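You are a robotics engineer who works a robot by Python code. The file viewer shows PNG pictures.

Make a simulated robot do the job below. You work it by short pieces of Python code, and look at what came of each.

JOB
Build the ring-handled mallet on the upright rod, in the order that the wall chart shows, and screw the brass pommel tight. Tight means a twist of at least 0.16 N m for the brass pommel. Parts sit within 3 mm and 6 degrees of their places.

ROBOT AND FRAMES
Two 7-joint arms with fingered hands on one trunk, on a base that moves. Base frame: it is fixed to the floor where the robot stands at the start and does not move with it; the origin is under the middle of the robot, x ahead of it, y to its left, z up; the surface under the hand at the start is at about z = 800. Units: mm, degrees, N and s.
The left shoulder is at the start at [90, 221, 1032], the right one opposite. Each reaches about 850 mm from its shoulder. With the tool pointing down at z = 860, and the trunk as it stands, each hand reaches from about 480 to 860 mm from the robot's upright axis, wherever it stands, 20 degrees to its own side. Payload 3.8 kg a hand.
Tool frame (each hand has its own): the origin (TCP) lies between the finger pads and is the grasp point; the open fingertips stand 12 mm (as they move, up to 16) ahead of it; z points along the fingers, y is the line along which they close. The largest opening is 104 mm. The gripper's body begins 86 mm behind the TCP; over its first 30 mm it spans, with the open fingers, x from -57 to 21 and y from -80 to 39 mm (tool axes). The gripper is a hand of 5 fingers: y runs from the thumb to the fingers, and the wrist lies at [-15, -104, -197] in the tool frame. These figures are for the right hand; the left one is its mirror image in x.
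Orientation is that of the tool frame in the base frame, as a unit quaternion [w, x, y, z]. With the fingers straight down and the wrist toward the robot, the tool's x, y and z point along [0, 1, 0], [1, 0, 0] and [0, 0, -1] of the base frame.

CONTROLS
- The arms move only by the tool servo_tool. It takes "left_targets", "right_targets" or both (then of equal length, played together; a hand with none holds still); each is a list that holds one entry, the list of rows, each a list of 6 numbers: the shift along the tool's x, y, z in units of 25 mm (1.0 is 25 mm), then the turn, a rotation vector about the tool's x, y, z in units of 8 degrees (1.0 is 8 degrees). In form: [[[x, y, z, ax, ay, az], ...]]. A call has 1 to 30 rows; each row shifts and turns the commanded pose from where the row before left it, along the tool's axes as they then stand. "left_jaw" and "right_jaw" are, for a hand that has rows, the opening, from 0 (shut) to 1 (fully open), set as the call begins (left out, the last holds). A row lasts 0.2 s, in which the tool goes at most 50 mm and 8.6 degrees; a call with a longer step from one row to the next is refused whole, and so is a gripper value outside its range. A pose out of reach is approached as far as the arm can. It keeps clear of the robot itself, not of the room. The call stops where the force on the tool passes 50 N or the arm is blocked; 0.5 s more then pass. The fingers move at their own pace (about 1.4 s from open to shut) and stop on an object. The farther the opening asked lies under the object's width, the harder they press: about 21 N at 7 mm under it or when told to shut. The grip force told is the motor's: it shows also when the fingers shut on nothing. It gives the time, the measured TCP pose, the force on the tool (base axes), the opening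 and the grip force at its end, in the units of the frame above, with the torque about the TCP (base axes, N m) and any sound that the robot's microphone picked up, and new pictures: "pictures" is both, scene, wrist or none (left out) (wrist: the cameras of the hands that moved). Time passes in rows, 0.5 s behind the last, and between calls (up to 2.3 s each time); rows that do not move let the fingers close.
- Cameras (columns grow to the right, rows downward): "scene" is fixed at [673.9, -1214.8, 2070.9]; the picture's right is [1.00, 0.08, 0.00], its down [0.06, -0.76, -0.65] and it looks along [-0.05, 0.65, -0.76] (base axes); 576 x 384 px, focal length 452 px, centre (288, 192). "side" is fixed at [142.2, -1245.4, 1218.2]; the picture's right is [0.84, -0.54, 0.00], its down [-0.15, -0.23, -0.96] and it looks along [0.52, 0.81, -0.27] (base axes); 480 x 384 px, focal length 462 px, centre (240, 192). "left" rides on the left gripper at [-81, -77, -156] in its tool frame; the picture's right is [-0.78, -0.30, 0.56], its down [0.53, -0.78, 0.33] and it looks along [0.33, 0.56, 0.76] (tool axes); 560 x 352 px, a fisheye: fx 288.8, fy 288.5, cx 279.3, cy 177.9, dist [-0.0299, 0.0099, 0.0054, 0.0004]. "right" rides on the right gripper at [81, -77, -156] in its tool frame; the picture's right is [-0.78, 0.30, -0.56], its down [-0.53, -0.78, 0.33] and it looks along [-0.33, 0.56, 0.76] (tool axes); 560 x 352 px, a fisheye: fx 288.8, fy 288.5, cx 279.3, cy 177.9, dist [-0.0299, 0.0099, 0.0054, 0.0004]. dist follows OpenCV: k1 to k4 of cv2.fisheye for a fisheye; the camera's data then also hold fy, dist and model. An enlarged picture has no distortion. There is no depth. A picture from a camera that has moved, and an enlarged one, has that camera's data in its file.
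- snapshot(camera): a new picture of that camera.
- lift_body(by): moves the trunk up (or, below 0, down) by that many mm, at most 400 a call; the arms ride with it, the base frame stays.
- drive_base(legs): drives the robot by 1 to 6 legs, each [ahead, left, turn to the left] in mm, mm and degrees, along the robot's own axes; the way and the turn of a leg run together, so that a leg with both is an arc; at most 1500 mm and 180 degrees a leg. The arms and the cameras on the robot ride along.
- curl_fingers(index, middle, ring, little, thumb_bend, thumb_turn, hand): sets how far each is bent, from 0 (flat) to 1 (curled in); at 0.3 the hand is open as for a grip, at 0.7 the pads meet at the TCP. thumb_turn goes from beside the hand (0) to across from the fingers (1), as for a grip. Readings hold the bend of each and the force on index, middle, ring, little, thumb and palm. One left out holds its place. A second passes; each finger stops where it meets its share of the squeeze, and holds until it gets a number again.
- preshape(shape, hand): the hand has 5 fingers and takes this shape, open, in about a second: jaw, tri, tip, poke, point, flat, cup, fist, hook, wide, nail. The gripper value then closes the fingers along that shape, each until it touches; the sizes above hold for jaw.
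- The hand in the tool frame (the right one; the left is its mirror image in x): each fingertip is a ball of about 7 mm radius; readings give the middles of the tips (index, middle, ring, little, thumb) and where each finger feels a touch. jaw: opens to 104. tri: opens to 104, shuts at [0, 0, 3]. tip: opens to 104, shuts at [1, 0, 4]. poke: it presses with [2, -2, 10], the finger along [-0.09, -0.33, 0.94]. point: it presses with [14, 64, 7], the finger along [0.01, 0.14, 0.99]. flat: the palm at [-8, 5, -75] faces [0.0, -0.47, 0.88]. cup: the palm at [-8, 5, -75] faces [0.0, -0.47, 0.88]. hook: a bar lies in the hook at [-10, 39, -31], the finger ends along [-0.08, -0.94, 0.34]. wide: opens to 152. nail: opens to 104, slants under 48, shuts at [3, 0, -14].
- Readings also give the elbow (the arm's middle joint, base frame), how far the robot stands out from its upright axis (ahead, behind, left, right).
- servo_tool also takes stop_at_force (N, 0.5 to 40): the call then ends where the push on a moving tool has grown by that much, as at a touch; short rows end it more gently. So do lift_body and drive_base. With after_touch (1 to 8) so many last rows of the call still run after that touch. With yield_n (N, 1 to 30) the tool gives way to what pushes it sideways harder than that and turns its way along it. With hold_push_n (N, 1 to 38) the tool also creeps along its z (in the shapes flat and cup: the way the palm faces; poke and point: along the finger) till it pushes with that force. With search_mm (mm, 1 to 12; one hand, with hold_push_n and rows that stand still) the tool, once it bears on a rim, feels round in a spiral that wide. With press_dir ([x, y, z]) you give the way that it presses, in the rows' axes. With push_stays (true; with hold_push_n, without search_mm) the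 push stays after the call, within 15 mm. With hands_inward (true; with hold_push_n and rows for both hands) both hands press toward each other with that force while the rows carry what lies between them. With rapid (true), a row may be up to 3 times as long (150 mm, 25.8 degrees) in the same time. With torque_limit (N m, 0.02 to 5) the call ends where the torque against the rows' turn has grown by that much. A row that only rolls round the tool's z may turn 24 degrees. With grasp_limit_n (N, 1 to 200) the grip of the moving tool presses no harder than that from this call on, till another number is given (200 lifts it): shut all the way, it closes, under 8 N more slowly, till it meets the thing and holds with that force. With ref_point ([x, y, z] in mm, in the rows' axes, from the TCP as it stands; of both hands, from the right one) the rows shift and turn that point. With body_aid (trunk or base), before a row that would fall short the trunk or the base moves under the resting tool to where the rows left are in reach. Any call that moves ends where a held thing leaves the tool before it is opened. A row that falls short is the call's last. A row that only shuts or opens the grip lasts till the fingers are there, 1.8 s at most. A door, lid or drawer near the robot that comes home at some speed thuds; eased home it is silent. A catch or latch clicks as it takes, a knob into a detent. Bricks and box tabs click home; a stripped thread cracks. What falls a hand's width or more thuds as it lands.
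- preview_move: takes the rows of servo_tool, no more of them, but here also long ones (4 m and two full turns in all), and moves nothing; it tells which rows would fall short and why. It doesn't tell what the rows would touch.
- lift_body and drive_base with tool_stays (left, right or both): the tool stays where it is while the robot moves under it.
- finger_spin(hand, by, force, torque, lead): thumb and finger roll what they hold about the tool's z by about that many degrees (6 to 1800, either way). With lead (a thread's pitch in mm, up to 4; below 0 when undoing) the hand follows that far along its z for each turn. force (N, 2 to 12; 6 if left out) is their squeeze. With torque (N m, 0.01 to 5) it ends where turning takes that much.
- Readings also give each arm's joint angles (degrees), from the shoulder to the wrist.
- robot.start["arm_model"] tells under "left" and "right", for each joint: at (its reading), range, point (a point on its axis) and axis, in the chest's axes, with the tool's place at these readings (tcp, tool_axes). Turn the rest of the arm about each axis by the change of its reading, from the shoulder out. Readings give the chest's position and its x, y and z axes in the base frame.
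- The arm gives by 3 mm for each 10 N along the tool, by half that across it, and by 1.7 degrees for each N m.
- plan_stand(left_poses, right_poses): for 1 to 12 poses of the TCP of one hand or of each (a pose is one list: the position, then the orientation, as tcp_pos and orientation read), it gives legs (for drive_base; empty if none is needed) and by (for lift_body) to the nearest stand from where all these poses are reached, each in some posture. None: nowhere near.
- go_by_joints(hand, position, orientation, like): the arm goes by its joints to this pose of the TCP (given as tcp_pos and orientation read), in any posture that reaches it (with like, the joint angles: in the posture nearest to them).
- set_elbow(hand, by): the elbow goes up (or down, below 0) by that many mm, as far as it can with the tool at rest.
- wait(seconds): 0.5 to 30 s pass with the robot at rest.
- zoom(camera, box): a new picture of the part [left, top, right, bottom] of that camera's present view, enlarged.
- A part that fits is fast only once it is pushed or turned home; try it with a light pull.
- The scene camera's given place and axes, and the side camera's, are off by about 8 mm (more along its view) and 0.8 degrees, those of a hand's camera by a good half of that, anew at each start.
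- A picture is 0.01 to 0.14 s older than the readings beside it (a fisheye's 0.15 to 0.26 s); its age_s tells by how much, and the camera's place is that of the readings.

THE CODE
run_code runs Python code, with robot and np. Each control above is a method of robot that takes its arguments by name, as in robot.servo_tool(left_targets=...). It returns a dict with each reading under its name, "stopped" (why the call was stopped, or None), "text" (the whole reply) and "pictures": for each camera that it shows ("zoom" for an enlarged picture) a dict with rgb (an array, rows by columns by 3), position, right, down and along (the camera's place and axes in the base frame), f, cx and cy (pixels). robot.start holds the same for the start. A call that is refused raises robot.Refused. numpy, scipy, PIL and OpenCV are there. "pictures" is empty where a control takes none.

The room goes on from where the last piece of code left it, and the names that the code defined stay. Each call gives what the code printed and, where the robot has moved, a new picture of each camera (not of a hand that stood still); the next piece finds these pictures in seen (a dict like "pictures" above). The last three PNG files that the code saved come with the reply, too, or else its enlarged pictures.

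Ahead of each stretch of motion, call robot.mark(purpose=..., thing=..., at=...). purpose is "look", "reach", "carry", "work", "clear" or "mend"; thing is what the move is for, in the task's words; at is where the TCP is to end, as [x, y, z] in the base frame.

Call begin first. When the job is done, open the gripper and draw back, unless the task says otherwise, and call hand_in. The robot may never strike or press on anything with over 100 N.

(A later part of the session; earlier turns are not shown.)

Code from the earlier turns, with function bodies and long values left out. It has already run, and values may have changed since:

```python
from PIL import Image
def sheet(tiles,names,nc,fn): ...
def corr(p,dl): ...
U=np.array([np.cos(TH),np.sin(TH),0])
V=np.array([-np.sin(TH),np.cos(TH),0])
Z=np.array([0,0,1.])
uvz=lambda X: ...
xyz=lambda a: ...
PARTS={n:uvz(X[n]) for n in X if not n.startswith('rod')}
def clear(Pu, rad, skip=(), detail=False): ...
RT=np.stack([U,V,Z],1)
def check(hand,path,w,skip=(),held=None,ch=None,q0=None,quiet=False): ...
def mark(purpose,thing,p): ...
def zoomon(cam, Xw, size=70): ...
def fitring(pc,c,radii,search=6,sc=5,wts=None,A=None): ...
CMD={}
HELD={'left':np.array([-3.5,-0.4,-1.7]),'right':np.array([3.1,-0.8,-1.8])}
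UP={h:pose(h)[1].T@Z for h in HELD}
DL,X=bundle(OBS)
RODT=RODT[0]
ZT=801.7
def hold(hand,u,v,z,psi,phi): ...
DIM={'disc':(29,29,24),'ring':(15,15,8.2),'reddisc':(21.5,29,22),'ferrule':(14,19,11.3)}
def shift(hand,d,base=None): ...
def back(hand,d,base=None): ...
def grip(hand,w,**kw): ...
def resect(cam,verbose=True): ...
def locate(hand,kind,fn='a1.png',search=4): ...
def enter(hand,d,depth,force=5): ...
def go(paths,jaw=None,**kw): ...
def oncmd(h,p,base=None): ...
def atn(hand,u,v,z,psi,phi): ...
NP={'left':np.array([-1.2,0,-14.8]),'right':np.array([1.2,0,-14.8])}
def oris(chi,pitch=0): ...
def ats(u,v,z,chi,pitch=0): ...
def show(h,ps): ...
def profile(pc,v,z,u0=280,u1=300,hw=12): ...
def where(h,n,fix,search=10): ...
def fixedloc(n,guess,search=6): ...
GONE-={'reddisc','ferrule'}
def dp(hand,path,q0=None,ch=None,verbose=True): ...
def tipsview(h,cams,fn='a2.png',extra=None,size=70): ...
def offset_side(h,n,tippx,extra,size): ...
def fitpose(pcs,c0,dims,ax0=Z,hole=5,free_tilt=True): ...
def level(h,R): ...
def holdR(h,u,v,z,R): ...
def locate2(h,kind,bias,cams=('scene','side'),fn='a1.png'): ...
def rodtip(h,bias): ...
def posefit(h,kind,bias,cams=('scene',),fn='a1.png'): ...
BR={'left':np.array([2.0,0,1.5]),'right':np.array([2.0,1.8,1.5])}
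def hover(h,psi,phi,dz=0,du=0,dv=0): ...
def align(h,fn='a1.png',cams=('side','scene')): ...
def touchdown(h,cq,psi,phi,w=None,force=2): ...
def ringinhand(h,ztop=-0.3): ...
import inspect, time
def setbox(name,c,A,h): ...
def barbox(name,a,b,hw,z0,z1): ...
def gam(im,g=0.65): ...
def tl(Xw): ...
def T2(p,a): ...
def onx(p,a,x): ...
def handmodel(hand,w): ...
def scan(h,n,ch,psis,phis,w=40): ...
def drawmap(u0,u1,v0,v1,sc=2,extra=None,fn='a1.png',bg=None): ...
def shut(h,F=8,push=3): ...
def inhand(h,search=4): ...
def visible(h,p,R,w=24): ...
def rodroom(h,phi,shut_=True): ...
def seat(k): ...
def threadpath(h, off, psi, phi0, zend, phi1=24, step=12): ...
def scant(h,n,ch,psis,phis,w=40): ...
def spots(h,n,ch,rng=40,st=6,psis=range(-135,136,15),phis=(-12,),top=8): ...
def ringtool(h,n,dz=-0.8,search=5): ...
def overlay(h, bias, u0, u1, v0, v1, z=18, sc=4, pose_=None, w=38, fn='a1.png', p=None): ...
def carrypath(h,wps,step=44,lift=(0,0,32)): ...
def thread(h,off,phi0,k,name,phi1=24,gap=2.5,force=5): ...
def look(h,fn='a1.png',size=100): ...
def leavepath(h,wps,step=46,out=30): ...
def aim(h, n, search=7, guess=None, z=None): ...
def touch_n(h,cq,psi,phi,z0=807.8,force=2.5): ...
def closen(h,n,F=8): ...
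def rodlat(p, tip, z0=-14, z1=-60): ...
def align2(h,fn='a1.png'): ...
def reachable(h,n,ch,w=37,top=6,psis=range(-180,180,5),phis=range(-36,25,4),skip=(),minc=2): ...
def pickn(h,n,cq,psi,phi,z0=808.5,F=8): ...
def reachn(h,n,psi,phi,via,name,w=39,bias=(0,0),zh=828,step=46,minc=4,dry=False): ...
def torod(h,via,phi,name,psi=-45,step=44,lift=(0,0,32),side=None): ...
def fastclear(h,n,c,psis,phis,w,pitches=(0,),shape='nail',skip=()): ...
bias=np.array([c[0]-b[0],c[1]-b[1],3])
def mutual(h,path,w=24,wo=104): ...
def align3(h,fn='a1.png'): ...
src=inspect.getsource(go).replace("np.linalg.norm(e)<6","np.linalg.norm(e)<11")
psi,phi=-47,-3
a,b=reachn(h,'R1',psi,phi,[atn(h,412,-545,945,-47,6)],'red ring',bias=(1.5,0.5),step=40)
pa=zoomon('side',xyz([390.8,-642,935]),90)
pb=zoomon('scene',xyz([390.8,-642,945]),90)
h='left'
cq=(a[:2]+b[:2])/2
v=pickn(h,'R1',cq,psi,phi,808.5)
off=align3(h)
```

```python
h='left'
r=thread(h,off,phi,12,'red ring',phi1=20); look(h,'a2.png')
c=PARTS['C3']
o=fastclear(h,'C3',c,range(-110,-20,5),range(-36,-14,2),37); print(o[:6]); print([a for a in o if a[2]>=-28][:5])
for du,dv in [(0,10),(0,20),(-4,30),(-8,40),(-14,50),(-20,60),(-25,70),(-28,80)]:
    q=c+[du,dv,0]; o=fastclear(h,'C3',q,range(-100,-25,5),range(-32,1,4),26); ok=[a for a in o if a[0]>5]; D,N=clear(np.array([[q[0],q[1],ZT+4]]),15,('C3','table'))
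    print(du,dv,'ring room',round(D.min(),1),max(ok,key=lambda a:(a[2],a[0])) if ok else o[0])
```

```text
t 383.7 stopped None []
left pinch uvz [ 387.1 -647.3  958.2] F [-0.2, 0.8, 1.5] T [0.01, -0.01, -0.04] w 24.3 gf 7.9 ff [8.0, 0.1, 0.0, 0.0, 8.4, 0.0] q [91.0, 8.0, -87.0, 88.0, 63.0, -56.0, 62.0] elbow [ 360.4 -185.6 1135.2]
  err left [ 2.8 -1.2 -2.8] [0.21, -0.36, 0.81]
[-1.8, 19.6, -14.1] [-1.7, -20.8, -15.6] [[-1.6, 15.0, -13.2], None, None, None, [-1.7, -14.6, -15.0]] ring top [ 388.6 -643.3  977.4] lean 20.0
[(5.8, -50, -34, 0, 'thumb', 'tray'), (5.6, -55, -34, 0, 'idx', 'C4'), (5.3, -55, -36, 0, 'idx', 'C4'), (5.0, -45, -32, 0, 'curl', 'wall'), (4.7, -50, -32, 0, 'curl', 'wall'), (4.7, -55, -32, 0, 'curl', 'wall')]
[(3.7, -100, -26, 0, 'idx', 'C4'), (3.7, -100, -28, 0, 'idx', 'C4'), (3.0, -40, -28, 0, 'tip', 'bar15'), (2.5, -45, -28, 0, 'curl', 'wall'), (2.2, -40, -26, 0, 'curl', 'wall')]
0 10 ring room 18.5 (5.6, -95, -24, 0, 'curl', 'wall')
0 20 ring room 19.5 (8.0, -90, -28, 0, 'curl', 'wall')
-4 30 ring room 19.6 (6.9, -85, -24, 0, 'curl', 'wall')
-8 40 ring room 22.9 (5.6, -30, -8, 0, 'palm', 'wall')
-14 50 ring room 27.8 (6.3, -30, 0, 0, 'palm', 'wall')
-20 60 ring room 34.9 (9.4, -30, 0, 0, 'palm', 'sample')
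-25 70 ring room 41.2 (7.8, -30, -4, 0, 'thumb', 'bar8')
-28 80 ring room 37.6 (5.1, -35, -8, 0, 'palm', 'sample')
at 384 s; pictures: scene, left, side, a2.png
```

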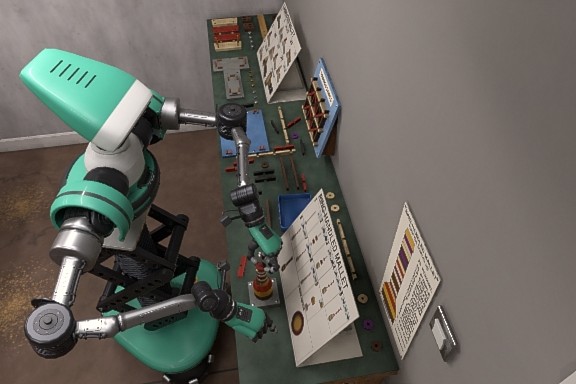

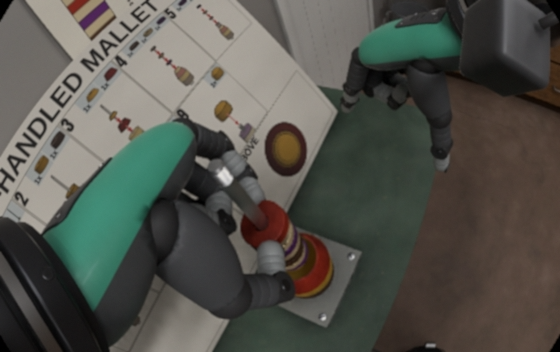

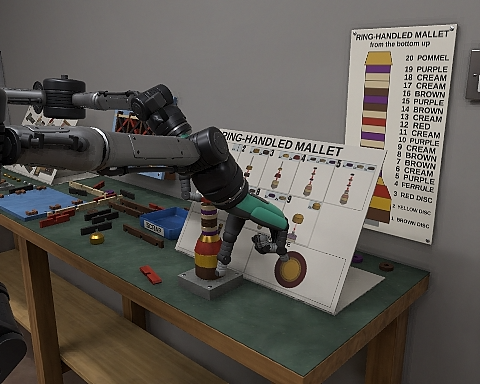

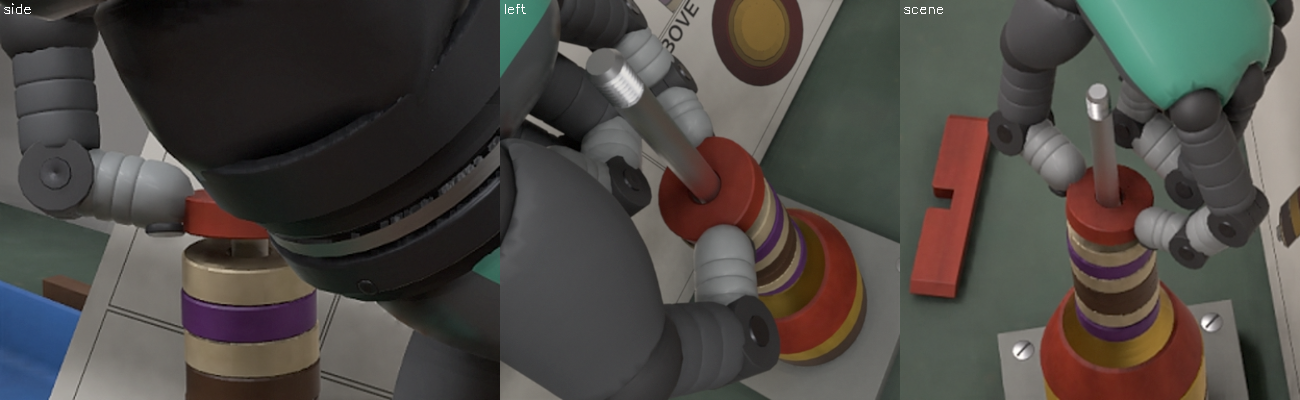

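```python
h='left'; psi,phi=-47,-33; c=PARTS['C3']
a,b=reachn(h,'C3',psi,phi,[atn(h,430,-520,1000,-47,10),atn(h,630,-290,915,psi,-30)],'cream ring',w=38,bias=(4,1),zh=832,step=44,minc=5)
bias=np.array([c[0]-(a[0]+b[0])/2,c[1]-(a[1]+b[1])/2,1.5]); print(bias)
overlay(h,bias,600,760,-380,-170,z=0,pose_=atn(h,*c[:2],ZT+8.6,psi,phi))
pa=zoomon('scene',X['C3']+20*Z,200); Image.fromarray(gam(pa['rgb'],.8)).resize((1152,768),Image.BICUBIC).save('a2.png')
```

```text
left 14 rows {'hand': ((-6.6, 'idx', 'board'), 7), 'arm': (128, 'tray', 14), 'margin': [38, 45, 40, 39, 39, 39, 40, 41, 41, 38, 36, 36, 33, 34], 'q': [92.0, 37.0, -112.0, 77.0, 38.0, -39.0, 32.0]}
cost 833 max step 9 min margin 31 min|q6| 40 end [89, 38, -108, 77, 37, -41, 29]
preview: every row is in reach
left fingertips at the last pose, as now bent (base frame): [[746.0, -110.0, 830.0], [718.0, -112.0, 873.0], [723.0, -103.0, 888.0], [726.0, -96.0, 899.0], [712.0, -89.0, 830.0]]
Traceback (most recent call last):
  File "code170", line 3, in <module>
    a,b=reachn(h,'C3',psi,phi,[atn(h,430,-520,1000,-47,10),atn(h,630,-290,915,psi,-30)],'cream ring',w=38,bias=(4,1),zh=832,step=44,minc=5)
        ~~~~~~^^^^^^^^^^^^^^^^^^^^^^^^^^^^^^^^^^^^^^^^^^^^^^^^^^^^^^^^^^^^^^^^^^^^^^^^^^^^^^^^^^^^^^^^^^^^^^^^^^^^^^^^^^^^^^^^^^^^^^^^^^^^^
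  File "code148", line 6, in reachn
    assert res['hand'][0][0]>minc and res['arm'][0]>15 and 'every row' in r['text']
           ^^^^^^^^^^^^^^^^^^^^^^^^^^^^^^^^^^^^^^^^^^^^^^^^^^^^^^^^^^^^^^^^^^^^^^^^
AssertionError
at 386 s; pictures: scene, side
```

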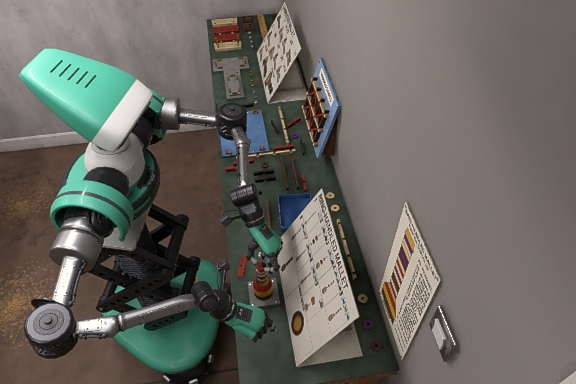

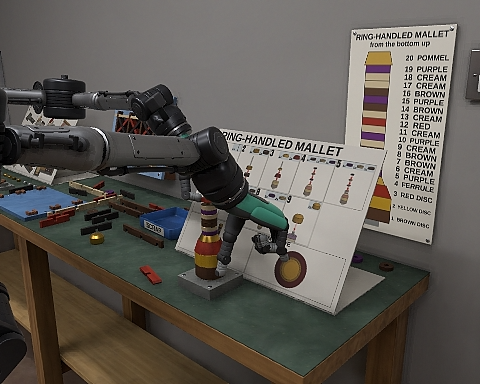

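```python
h='left'; psi,phi=-47,-33; c=PARTS['C3']
a,b=reachn(h,'C3',psi,phi,[atn(h,435,-470,995,-47,6),atn(h,520,-365,960,-47,-14),atn(h,645,-288,905,psi,-31)],'cream ring',w=38,bias=(4,1),zh=832,step=44,minc=5)
bias=np.array([c[0]-(a[0]+b[0])/2,c[1]-(a[1]+b[1])/2,1.5]); print(bias)
overlay(h,bias,600,760,-380,-170,z=0,pose_=atn(h,*c[:2],ZT+8.6,psi,phi))
pa=zoomon('scene',X['C3']+20*Z,200); Image.fromarray(gam(pa['rgb'],.8)).resize((1152,768),Image.BICUBIC).save('a2.png')
```

```text
left 14 rows {'hand': ((9.6, 'curl', 'wall'), 13), 'arm': (128, 'tray', 14), 'margin': [39, 44, 38, 32, 32, 32, 32, 35, 40, 43, 42, 41, 38, 39], 'q': [89.0, 38.0, -108.0, 77.0, 37.0, -41.0, 29.0]}
cost 986 max step 9 min margin 31 min|q6| 42 end [86, 39, -103, 77, 36, -42, 26]
preview: every row is in reach
left fingertips at the last pose, as now bent (base frame): [[746.0, -110.0, 829.0], [718.0, -112.0, 873.0], [723.0, -103.0, 888.0], [726.0, -96.0, 898.0], [712.0, -89.0, 830.0]]
t 392.9 stopped None []
left pinch uvz [ 691.4 -268.4  817.9] F [0.9, -0.2, -0.4] T [0.0, -0.03, 0.0] w 36.9 gf 0.1 ff [0.1, 0.0, 0.0, 0.1, 0.1, 0.0] q [87.0, 39.0, -104.0, 78.0, 35.0, -42.0, 28.0] elbow [ 349.5  -24.5 1117. ]
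  err left [0.  2.4 0.4] [0.02, -0.16, 0.56]
aim left C3 free [ 681.6 -282.6  805.9] at assumed height [ 679.8 -283.   807. ] scores [0.3 0.4 0.4 0.3 0.3 0.3 0.3]
[5.8 5.6 1.5]
at 396 s; pictures: scene, left, side, a3.png, a1.png, a2.png
```

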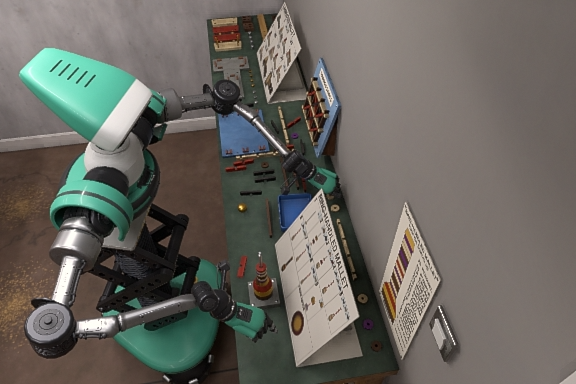

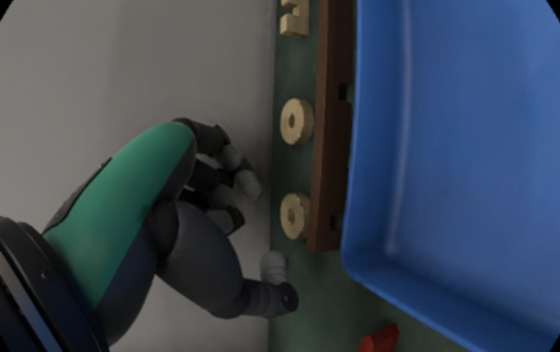

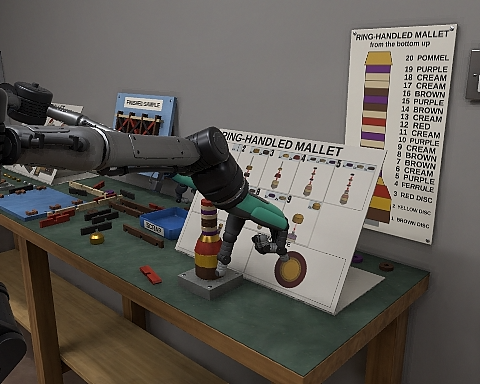

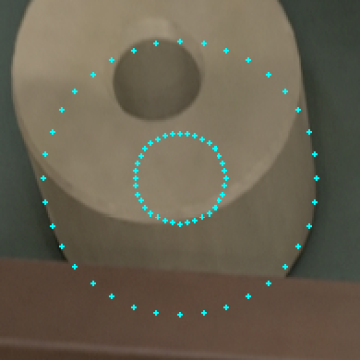

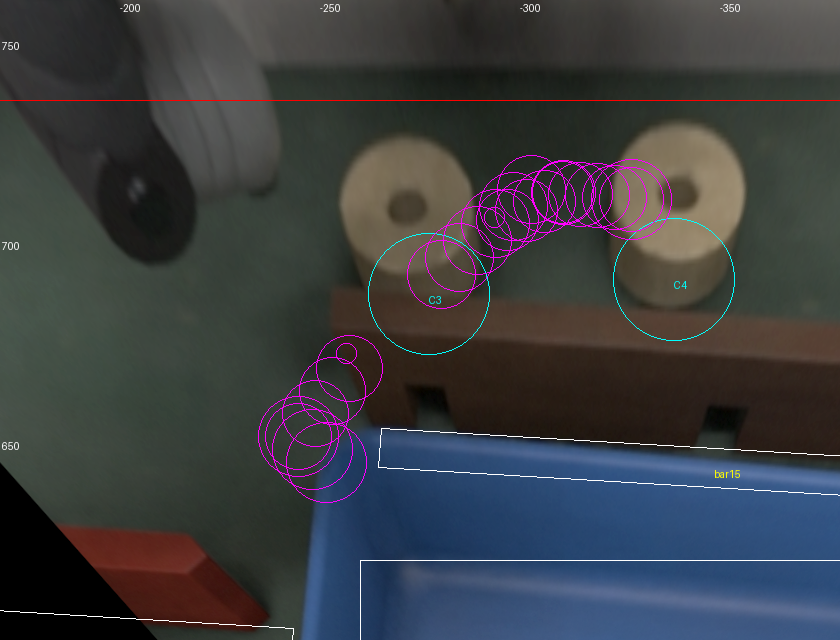

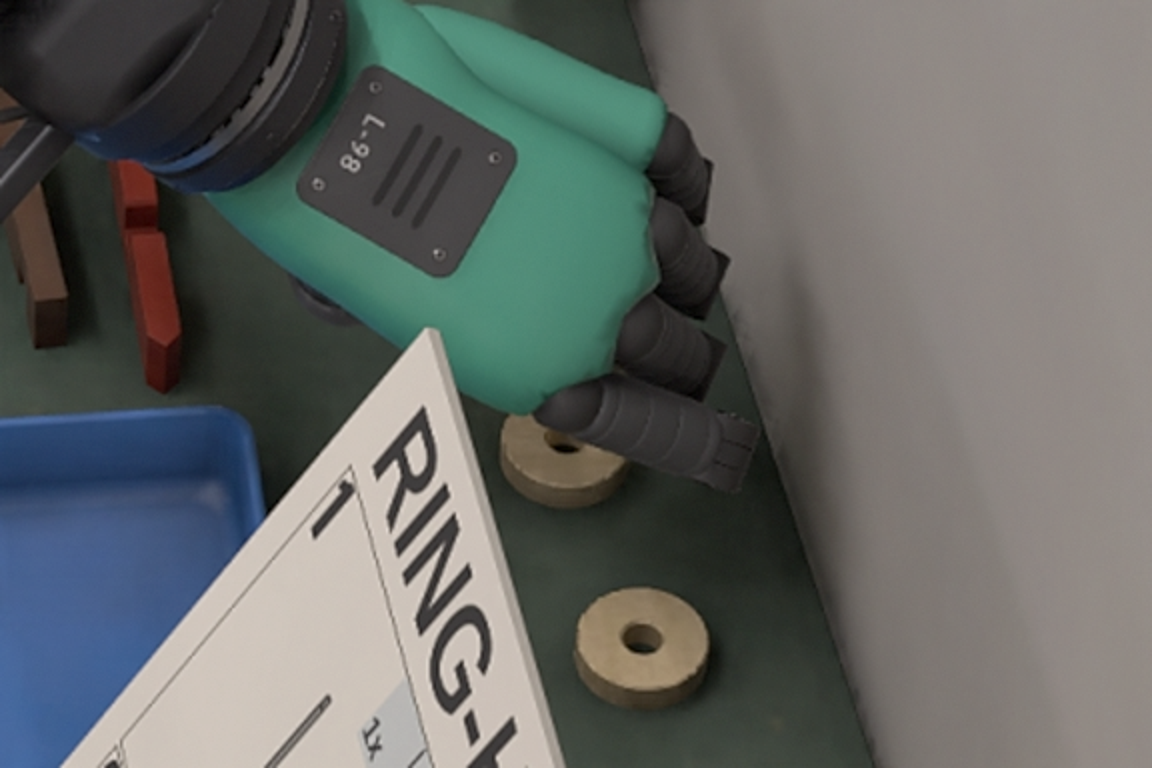

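```python
h='left'
a,b,vis=aim(h,'C3',guess=xyz([689.5,-280,807]),search=7); a4,b4,vis4=aim(h,'C4',guess=xyz([693,-342,807]),search=7); sheet([vis,vis4],['C3','C4'],2,'a3.png')
for zt in (807,809,811):
    p=oncmd(h,zoomon(h,X['C3'],60)); d=p['position']-xyz(b); q=uvz(xyz(b)+d*(zt-b[2])/d[2]); print(zt,q,'bias',PARTS['C3']-q)
bias=PARTS['C3']-q+np.array([-3,0,2]); zt=808.5; q=uvz(xyz(b)+d*(zt-b[2])/d[2]); bias=PARTS['C3']-q; print(q,bias)
overlay(h,bias,600,760,-380,-170,z=0,pose_=atn(h,*c[:2],ZT+8.6,psi,phi),fn='a1.png'); overlay(h,bias,600,760,-380,-170,z=18,pose_=atn(h,*c[:2],ZT+8.6,psi,phi),fn='a2.png')
```

```text
aim left C3 free [ 685.6 -281.4  810.1] at assumed height [ 691.  -280.1  807. ] scores [0.5 0.6 0.7 0.8 0.8 0.8 0.6]
aim left C4 free [ 688.3 -342.6  810.2] at assumed height [ 693.9 -343.5  807. ] scores [0.6 0.7 0.8 0.8 0.8 0.8 0.6]
807 [ 691.  -280.1  807. ] bias [-4.5  2.9  3. ]
809 [ 687.6 -280.9  809. ] bias [-1.1  3.7  1. ]
811 [ 684.1 -281.7  811. ] bias [ 2.4  4.5 -1. ]
[ 688.4 -280.7  808.5] [-1.9  3.5  1.5]
at 403 s; pictures: a3.png, a1.png, a2.png
```

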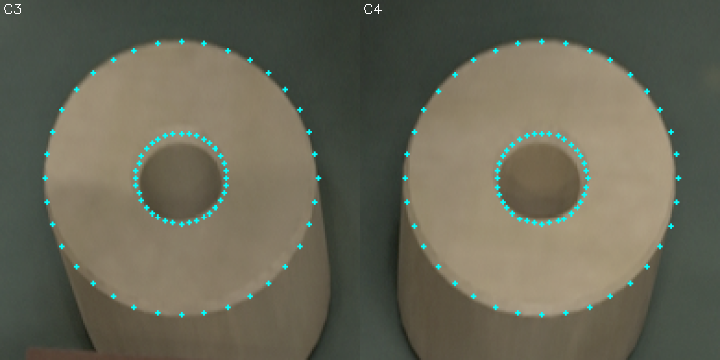

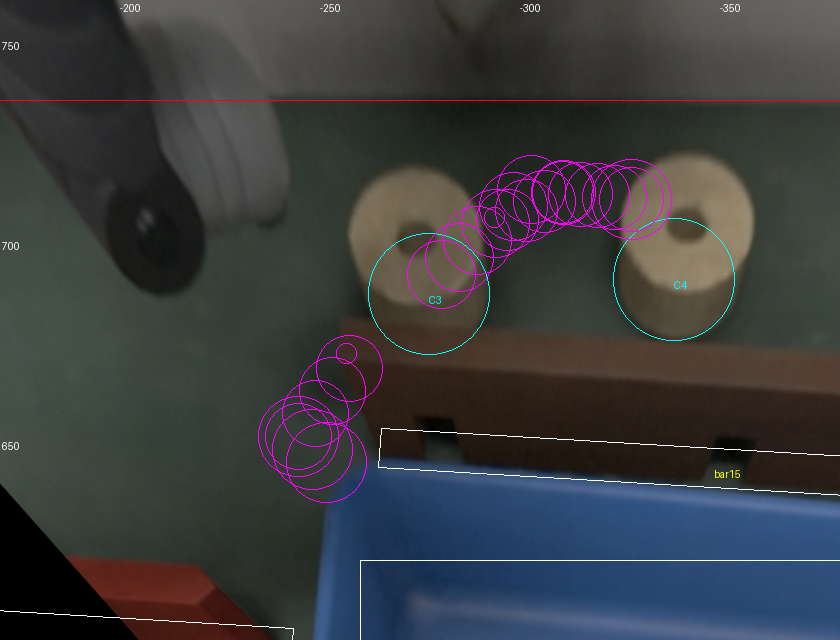

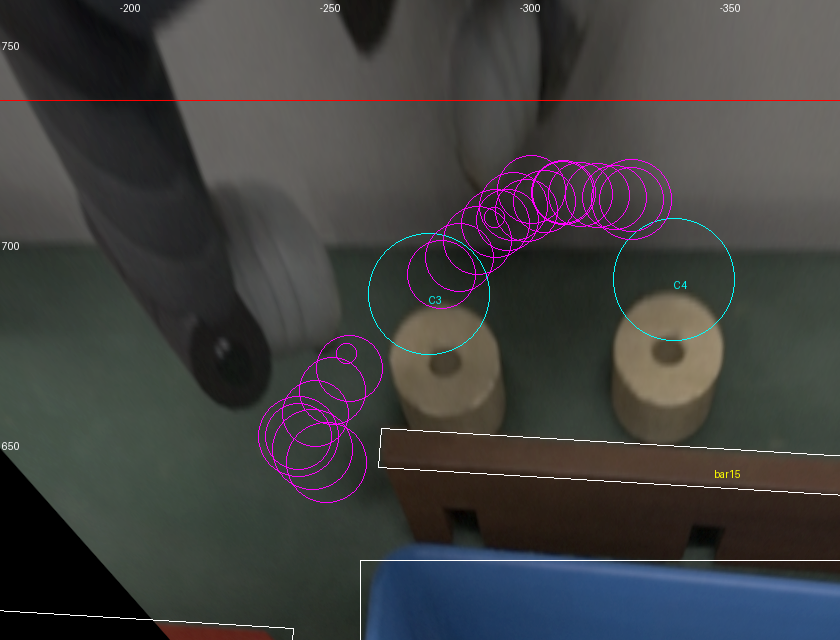

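```python
h='left'; cq=np.array([687.2,-281.0])
mark('reach','cream ring',atn(h,*cq,810,psi,phi)[0])
r=touch_n(h,cq,psi,phi,810.5,force=2)
UP[h]=CMD[h][1].T@Z; HELD[h]=NP[h]-1.8*UP[h]; Hh,v=inhand(h,6); Image.fromarray(v).save('a1.png')
print(r['left_finger forces'], uvz(CMD[h][1]@(Hh-HELD[h])))
```

```text
t 404.8 stopped stopped in row 8 (left hand): the force on the tool changed by as much as was asked; the commanded pose now lies on the row's line, as far along as the tool got []
left pinch uvz [ 696.2 -270.5  794. ] F [-1.2, 0.2, 0.1] T [0.02, 0.04, -0.02] w 38.0 gf 0.1 ff [0.5, 0.0, 0.0, 0.0, 0.1, 0.0] q [84.0, 37.0, -103.0, 73.0, 34.0, -40.0, 29.0] elbow [ 350.8  -37.8 1100.7]
  err left [0.1 3.  4.6] [-0.19, -0.33, 0.58]
NP cmd [ 687.2 -281.   808.6] [[-5.0, 23.4, -6.2], None, None, None, None]
in hand [  0.8   0.9 -10.6] 0.67 | free fit [ -1.   -0.3 -13.3] tilt vs assumed (tool x,y) [-1.1 -0.5] [0.63]
[0.5, 0.0, 0.0, 0.0, 0.1, 0.0] [ 4.2  1.8 -0. ]
at 405 s; pictures: scene, left, side, a1.png
```

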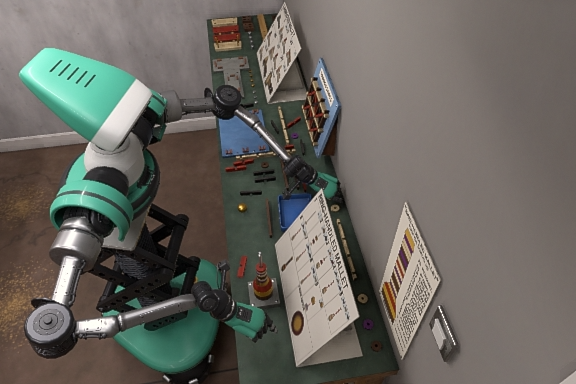

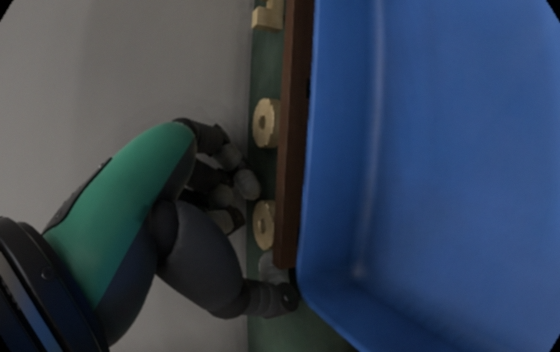

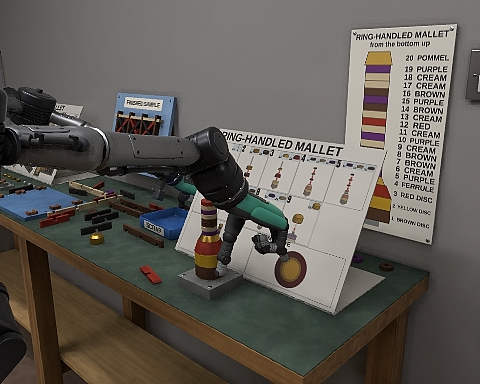

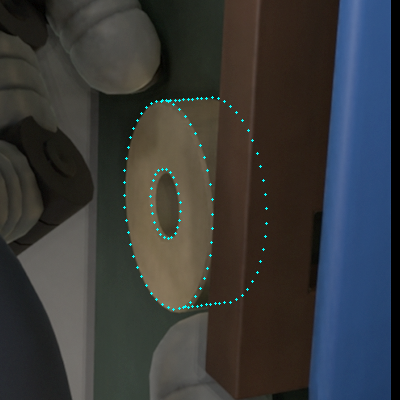

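```python
h='left'; c0=uvz(CMD[h][0]+CMD[h][1]@NP[h]); bias=np.array([-1.5,3.5,ZT+8.6-c0[2]])
for du,dv in [(0,10),(-3,20),(-7,30),(-12,40),(-16,50),(-19,58)]:
    q=c0+bias+[du,dv,0]; print(du,dv,[fastclear(h,'C3',q,range(-60,-24,3),[f],28)[0][:3] for f in (-33,-28,-22,-16,-10,-4)])
def slidepath(h,keys,n):
    c0=uvz(CMD[h][0]+CMD[h][1]@NP[h]); K=np.array(keys,float); s=np.concatenate([[0],np.cumsum(np.hypot(np.hypot(*np.diff(K[:,:2],axis=0).T),0.7*np.hypot(*np.diff(K[:,2:4],axis=0).T)))])
    w=np.ones(n); w[0]=.5; w[-1]=.5; t=np.cumsum(w)/w.sum()*s[-1]; out=[CMD[h]]
    for a in t:
        k=[np.interp(a,s,K[:,j]) for j in range(4)]; out.append(atn(h,c0[0]+k[0],c0[1]+k[1],c0[2],k[2],k[3]))
    return out
```

```text
0 10 [(6.5, -45, -33), (4.4, -36, -28), (2.4, -33, -22), (0.4, -33, -16), (-1.2, -30, -10), (-3.9, -27, -4)]
-3 20 [(9.5, -45, -33), (7.4, -36, -28), (5.4, -33, -22), (3.4, -33, -16), (1.8, -30, -10), (-0.9, -27, -4)]
-7 30 [(13.5, -45, -33), (11.4, -36, -28), (9.4, -33, -22), (7.4, -33, -16), (5.8, -30, -10), (3.1, -27, -4)]
-12 40 [(18.5, -45, -33), (16.4, -36, -28), (14.4, -33, -22), (12.4, -33, -16), (10.8, -30, -10), (8.1, -27, -4)]
-16 50 [(17.9, -57, -33), (18.8, -48, -28), (17.1, -39, -22), (15.9, -33, -16), (14.8, -30, -10), (12.1, -27, -4)]
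-19 58 [(15.9, -57, -33), (18.9, -57, -28), (17.8, -51, -22), (15.9, -42, -16), (14.5, -39, -10), (13.4, -33, -4)]
at 405 s; pictures: none, as the robot has not moved
```

```python
h='left'
pth=slidepath(h,[(0,0,-47,-33),(-2,12,-45,-32),(-8,30,-39,-22),(-14,43,-34,-11),(-17,50,-32,-3)],8)
res=check(h,[(p+xyz(bias),R) for p,R in pth],28,skip=('C3','table')); dp(h,pth)
assert res['hand'][0][0]>4.5
mark('reach','cream ring',CMD[h][0])
r=shut(h,3.5,2)
mark('carry','cream ring',pth[-1][0])
dn=(pth[0][1].T@(-Z)+pth[-1][1].T@(-Z)); dn/=np.linalg.norm(dn)
r=go({h:pth},hold_push_n=2,press_dir=[float(x) for x in dn]); print(r['left_fingertips'][0],r['left_fingertips'][4],r.get('left_touch'))
UP[h]=CMD[h][1].T@Z; HELD[h]=NP[h]-1.3*UP[h]; Hh,v=inhand(h,6); Image.fromarray(v).save('a1.png')
```

```text
left 8 rows {'hand': ((5.1, 'thumb', 'tray'), 1), 'arm': (67, 'lattice', 8), 'margin': [46, 46, 46, 47, 49, 50, 52, 54], 'q': [80.0, 47.0, -93.0, 71.0, 71.0, -36.0, 15.0]}
cost 325 max step 9 min margin 46 min|q6| 35 end [80, 46, -93, 71, 71, -36, 15]
t 406.5 stopped None []
left pinch uvz [ 696.1 -270.4  792.6] F [0.3, -0.7, 2.7] T [-0.01, -0.02, 0.0] w 25.3 gf 3.9 ff [4.7, 0.0, 0.0, 0.0, 3.9, 0.0] q [84.0, 37.0, -103.0, 74.0, 34.0, -40.0, 29.0] elbow [ 347.3  -40.6 1102.7]
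moved [-0.1  0.1 -1.5] [-2.1, 18.8, -13.7] [-2.2, -22.3, -14.4] [[-2.8, 14.0, -12.3], None, None, None, [-2.8, -15.4, -13.6]]
t 408.6 stopped None []
left pinch uvz [ 670.6 -227.   790.3] F [1.2, -0.3, 2.0] T [-0.02, -0.01, -0.01] w 24.7 gf 3.0 ff [5.0, 0.0, 0.0, 0.0, 3.6, 0.0] q [81.0, 47.0, -95.0, 72.0, 71.0, -35.0, 17.0] elbow [ 331.9    9.8 1101.1]
  err left [-1.6  1.9  0.1] [0.17, -0.29, 0.55]
[-2.1, 18.8, -13.7] [-2.0, -20.9, -14.2] [[-3.2, 13.8, -12.0], None, None, None, [-2.2, -14.5, -14.7]]
in hand [ -0.9   0.6 -13.2] 0.89 | free fit [ -0.6   1.1 -13. ] tilt vs assumed (tool x,y) [-1.9 -0.3] [0.66]
at 409 s; pictures: scene, left, side, a1.png
```

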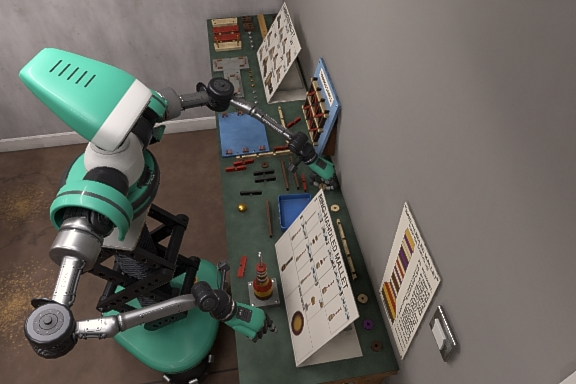

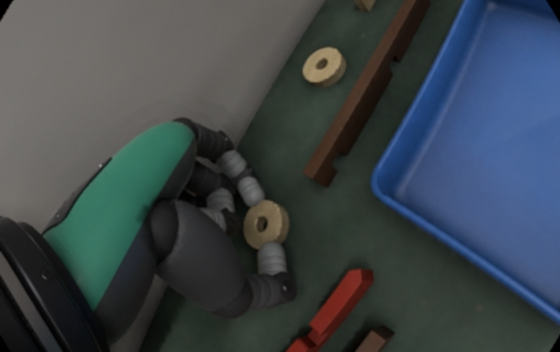

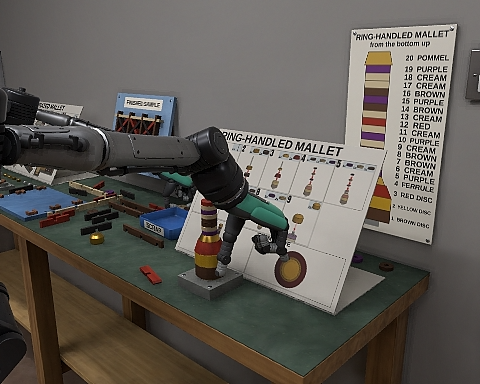

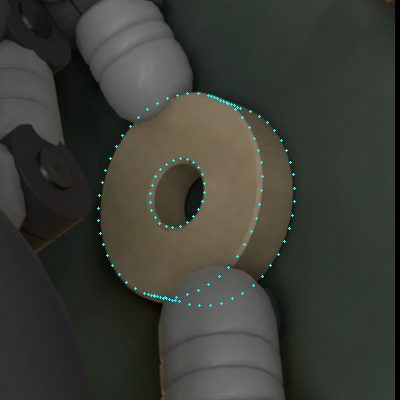

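```python
h='left'; mark('carry','cream ring',CMD[h][0])
r=shut(h,8,3); Hh,v=inhand(h); Image.fromarray(v).save('a1.png')
```

```text
t 409.7 stopped None []
left pinch uvz [ 670.3 -226.8  790. ] F [0.8, -0.3, 2.0] T [-0.02, 0.02, 0.05] w 24.8 gf 8.2 ff [9.4, 0.0, 0.0, 0.0, 8.5, 0.0] q [81.0, 47.0, -95.0, 72.0, 71.0, -35.0, 17.0] elbow [ 331.9    9.8 1101.1]
moved [-0.2  0.3 -0.3] [-2.1, 18.8, -13.7] [-2.0, -20.9, -14.2] [[-0.8, 14.1, -11.0], None, None, None, [-0.8, -15.3, -11.8]]
in hand [ -0.8   0.7 -13.1] 0.86 | free fit [ -0.8   0.9 -13.5] tilt vs assumed (tool x,y) [-1.9 -0.6] [0.66]
at 410 s; pictures: scene, side, a1.png
```

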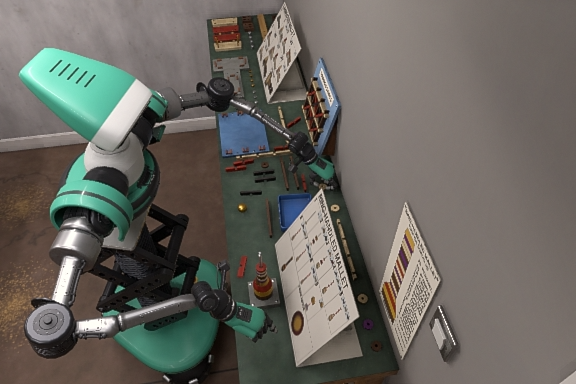

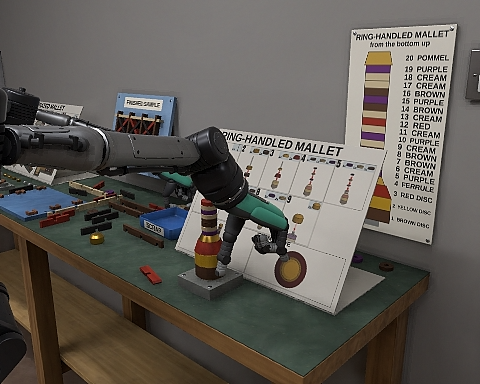

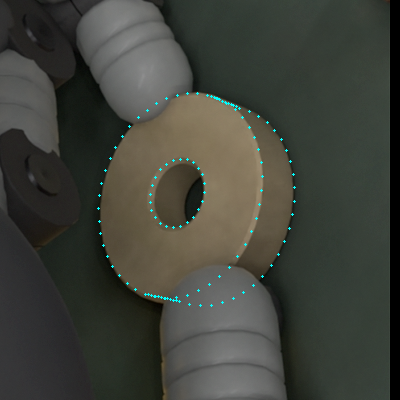

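```python
h='left'; HELD[h]=Hh; GONE.add('C3'); phi=-3
r=torod(h,[hold(h,615,-265,895,-36,phi),hold(h,450,-420,1010,-43,phi)],phi,'cream ring',step=42,lift=(-4,-2,32))
off=align3(h)
```

```text
left 18 rows {'hand': ((11.0, 'palm', 'wall'), 1), 'arm': (73, 'lattice', 1), 'margin': [52, 51, 54, 54, 47, 41, 36, 32, 29, 27, 27, 31, 35, 34, 31, 23, 20, 19], 'q': [101.0, -3.0, -82.0, 82.0, 62.0, -79.0, 54.0]}
cost 1280 max step 9 min margin 19 min|q6| 36 end [101, -3, -82, 82, 62, -79, 54]
preview: every row is in reach
left fingertips at the last pose, as now bent (base frame): [[552.0, -539.0, 1056.0], [537.0, -522.0, 1102.0], [544.0, -507.0, 1109.0], [549.0, -496.0, 1114.0], [517.0, -519.0, 1057.0]]
t 416.3 stopped None []
left pinch uvz [ 390.8 -641.5 1038.9] F [0.4, 0.0, -0.2] T [-0.01, -0.01, -0.01] w 24.3 gf 3.6 ff [5.0, 0.0, 0.0, 0.0, 5.0, 0.0] q [105.0, -3.0, -86.0, 82.0, 65.0, -76.0, 57.0] elbow [ 341.6 -239.2 1209.9]
  err left [ 1.3  0.6 -2.5] [-0.11, -0.07, 0.8]
[[-1.3, 14.6, -13.5], None, None, None, [-2.5, -15.3, -14.6]]
ring middle - rod tip [-1.  -1.8 11.3] scene 0.89 hand -1.7 scores [0.5 0.7 1. ] bias [ 1.   0.2 -0.1]
at 418 s; pictures: scene, left, side, a1.png
```

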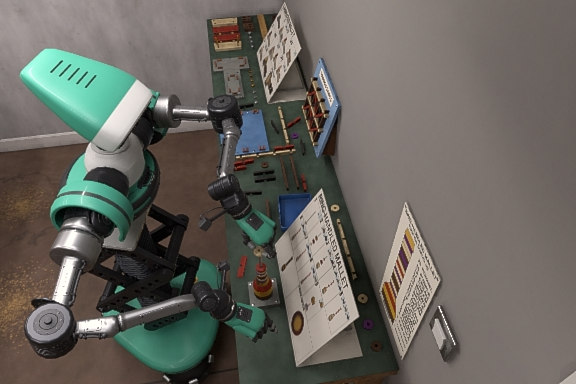

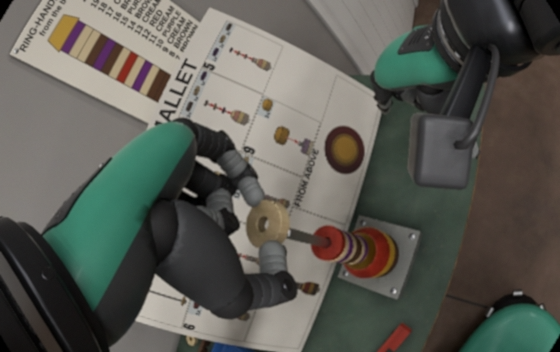

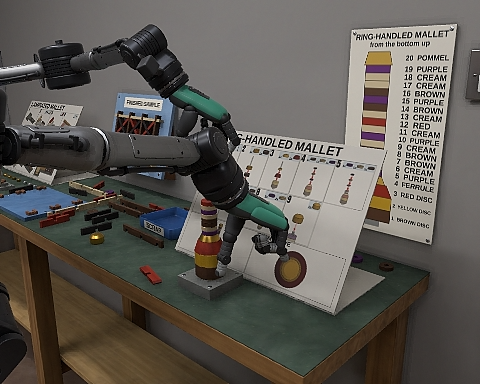

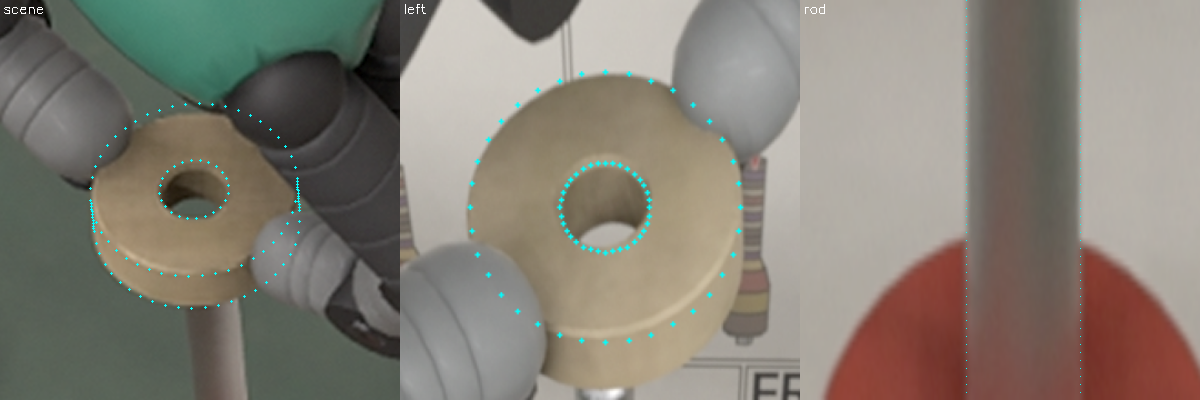

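```python
def align4(h,cam='scene',fn='a1.png',zs=(-22,-45)):
    # hand camera tied to the rod sideways, fixed camera for the rest; free tilt
    cc=CMD[h][0]+CMD[h][1]@HELD[h]; ph=oncmd(h,zoomon(h,cc-3*Z,62)); ch_,axh,sh,th=fitpose([ph],cc,DIM['ring'])
    c_,s2,v2=fitring(ph,cc,[4.9,14.8],search=4); d=ph['position']-ch_; top=ch_+d*((cc-ch_)[2]/d[2])
    ps=corr(zoomon(cam,cc+xyz(BR[h])-5*Z,60),DL[cam]); cs_,axs,ss_,ts=fitpose([ps],top+xyz(BR[h]),DIM['ring'],ax0=axh)
    pr=oncmd(h,zoomon(h,cc-22*Z,105)); mh=top-4.1*axh; lat,e2,v3,s3=rodlat(pr,mh-11*Z,*zs)
    ms=cs_-4.1*axs; o=ps['position']; d=(ms-o)/np.linalg.norm(ms-o); dh=np.array([d[0],d[1],0]); t=((RODT-o)@dh)/(dh@dh); q=o+t*d; e1=np.cross(Z,dh/np.linalg.norm(dh)); a1=(q-RODT)@e1
    x=np.linalg.solve([[e1@U,e1@V],[e2@U,e2@V]],[a1,-lat]); along=(x[0]*U+x[1]*V)@dh/(dh@dh); off=np.array([x[0],x[1],(q+along*d)[2]-RODT[2]])
    print('middle - tip',off,'tilt hand',np.round(np.degrees(axh@RT),1)[:2],cam,np.round(np.degrees(axs@RT),1)[:2],sh,ss_,round(s3,2),'bias',uvz(RODT+xyz(off)-mh))
    sheet(ts+th+[v3],[cam,h,'rod'],3,fn); ax=axh+axs; return off,ax/np.linalg.norm(ax),mh
off,ax,mh=align4('left')
```

```text
middle - tip [-1.3 -1.9 10.7] tilt hand [2.5 2.9] scene [0.  2.1] [0.51] [0.63] 0.98 bias [ 1.3  0.9 -0.7]
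at 424 s; pictures: a1.png
```

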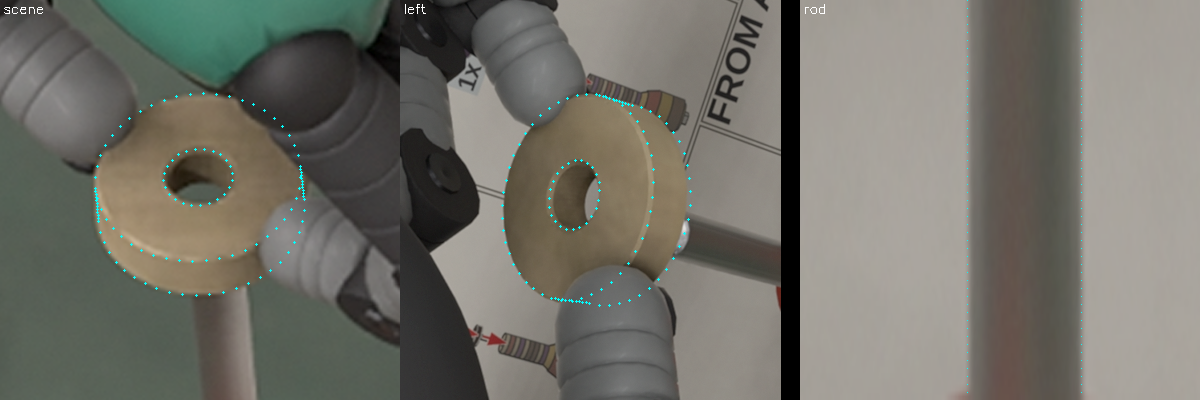

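```python
h='left'
r=thread(h,np.array([-1.2,-1.8,10.9]),phi,13,'cream ring',phi1=12,force=4); look(h,'a2.png')
c=PARTS['B4']; print(fastclear(h,'B4',c,range(-30,50,3),range(-12,5,4),38)[:8]); print(fastclear(h,'B4',c,range(-180,-120,3),range(-12,5,4),38)[:4])
for psi,phi_ in [(12,-4),(-150,-6)]:
    pth=leavepath(h,[atn(h,425,-540,1000,-47,8),atn(h,c[0]+8,c[1]-15,875,psi,phi_),atn(h,c[0],c[1],810,psi,phi_)]); dp(h,pth)
```

```text
t 427.7 stopped None []
left pinch uvz [ 390.3 -644.9  963.9] F [-0.7, -0.2, 0.9] T [0.0, -0.01, 0.02] w 24.3 gf 3.8 ff [4.7, 0.0, 0.1, 0.0, 5.5, 0.0] q [94.0, 5.0, -87.0, 87.0, 61.0, -62.0, 62.0] elbow [ 358.5 -201.7 1147.6]
  err left [ 2.8 -1.5 -4.5] [0.26, -0.47, 0.65]
[-2.4, 19.4, -14.0] [-2.4, -21.4, -14.4] [[-1.8, 13.3, -13.3], None, None, None, [-1.9, -15.1, -14.2]] ring top [ 389.9 -642.   985.3] lean 12.0
[(9.3, 21, -8, 0, 'curl', 'bar5'), (9.2, 24, -12, 0, 'idx', 'bar7'), (9.1, 18, -8, 0, 'idx', 'bar7'), (8.9, 21, -12, 0, 'idx', 'bar7'), (8.8, 24, -8, 0, 'curl', 'bar5'), (8.7, 15, -8, 0, 'idx', 'bar7'), (8.7, 12, -4, 0, 'idx', 'bar7'), (8.6, 18, -12, 0, 'idx', 'bar7')]
[(9.0, -153, -12, 0, 'curl', 'bar9'), (8.9, -150, -12, 0, 'curl', 'bar9'), (8.9, -156, -12, 0, 'thumb', 'bar7'), (7.8, -159, -12, 0, 'thumb', 'bar7')]
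cost 2102 max step 13 min margin 10 min|q6| 63 end [14, 83, -37, 126, 26, -65, 83]
cost 3814 max step 15 min margin 13 min|q6| 65 end [49, 62, -51, 78, 104, -98, -128]
at 428 s; pictures: scene, left, side, a2.png
```

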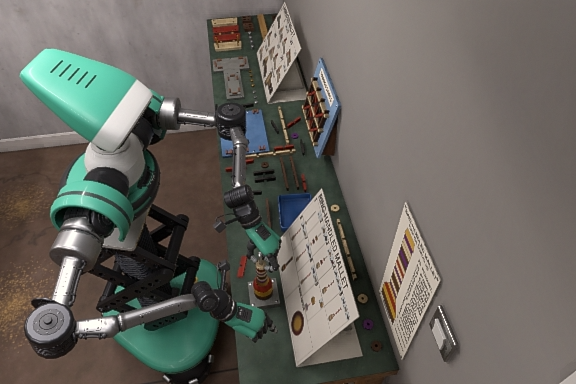

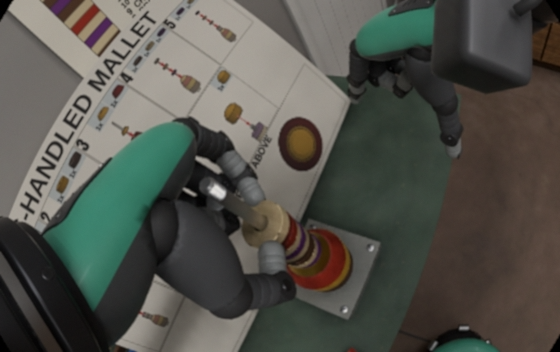

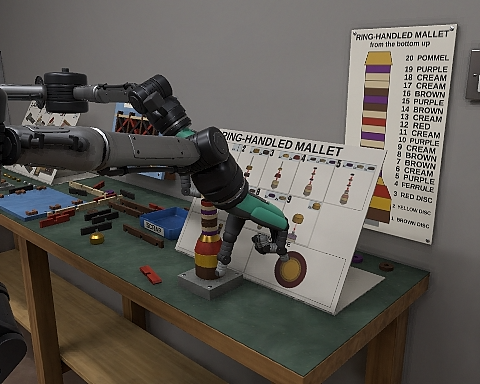

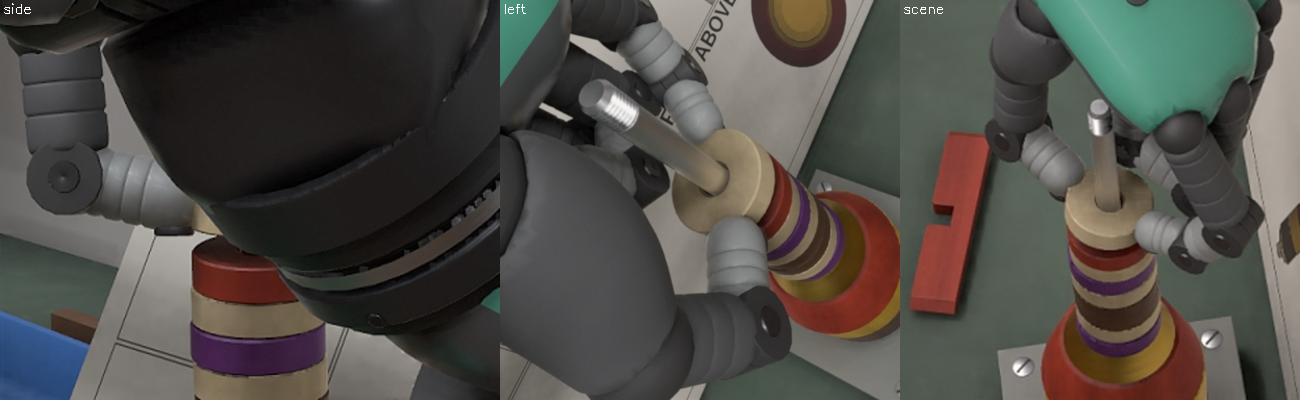

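```python
h='left'; psi,phi=14,-3; c=PARTS['B4']
a,b=reachn(h,'B4',psi,phi,[atn(h,430,-520,1000,-47,8),atn(h,490,-330,930,-20,0),atn(h,480,-105,880,10,phi)],'brown ring',w=38,bias=(0,0),step=46,minc=2)
bias=np.array([c[0]-(a[0]+b[0])/2,c[1]-(a[1]+b[1])/2,1.5]); print(bias)
overlay(h,bias,390,560,-180,20,pose_=atn(h,*c[:2],ZT+8.6,psi,phi))
```

```text
left 15 rows {'hand': ((17.8, 'idx', 'bar7'), 15), 'arm': (162, 'bar12', 15), 'margin': [36, 43, 37, 32, 28, 26, 24, 20, 17, 15, 13, 13, 13, 15, 16], 'q': [40.0, 87.0, -62.0, 128.0, 29.0, -65.0, 87.0]}
cost 2124 max step 8 min margin 13 min|q6| 65 end [-10, 40, 7, 128, 13, -82, 45]
preview: every row is in reach
left fingertips at the last pose, as now bent (base frame): [[487.0, 51.0, 825.0], [463.0, 47.0, 865.0], [453.0, 60.0, 874.0], [447.0, 69.0, 880.0], [451.0, 31.0, 826.0]]
t 435.1 stopped None []
left pinch uvz [464.5 -70.9 805.9] F [0.1, 0.0, -0.7] T [0.02, 0.0, 0.01] w 37.4 gf 0.0 ff [0.0, 0.1, 0.1, 0.1, 0.1, 0.0] q [74.0, 87.0, -97.0, 128.0, 28.0, -64.0, 90.0] elbow [ 182.   145.9 1147.6]
  err left [-3.1  1.6 -3.7] [-0.15, -0.26, 0.56]
aim left B4 free [471.2 -75.8 813. ] at assumed height [473.6 -71.6 806.9] scores [0.6 0.7 0.7 0.8 0.9 0.9 0.9]
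[-4.7 -1.7  1.5]
at 437 s; pictures: scene, left, side, a3.png, a1.png
```

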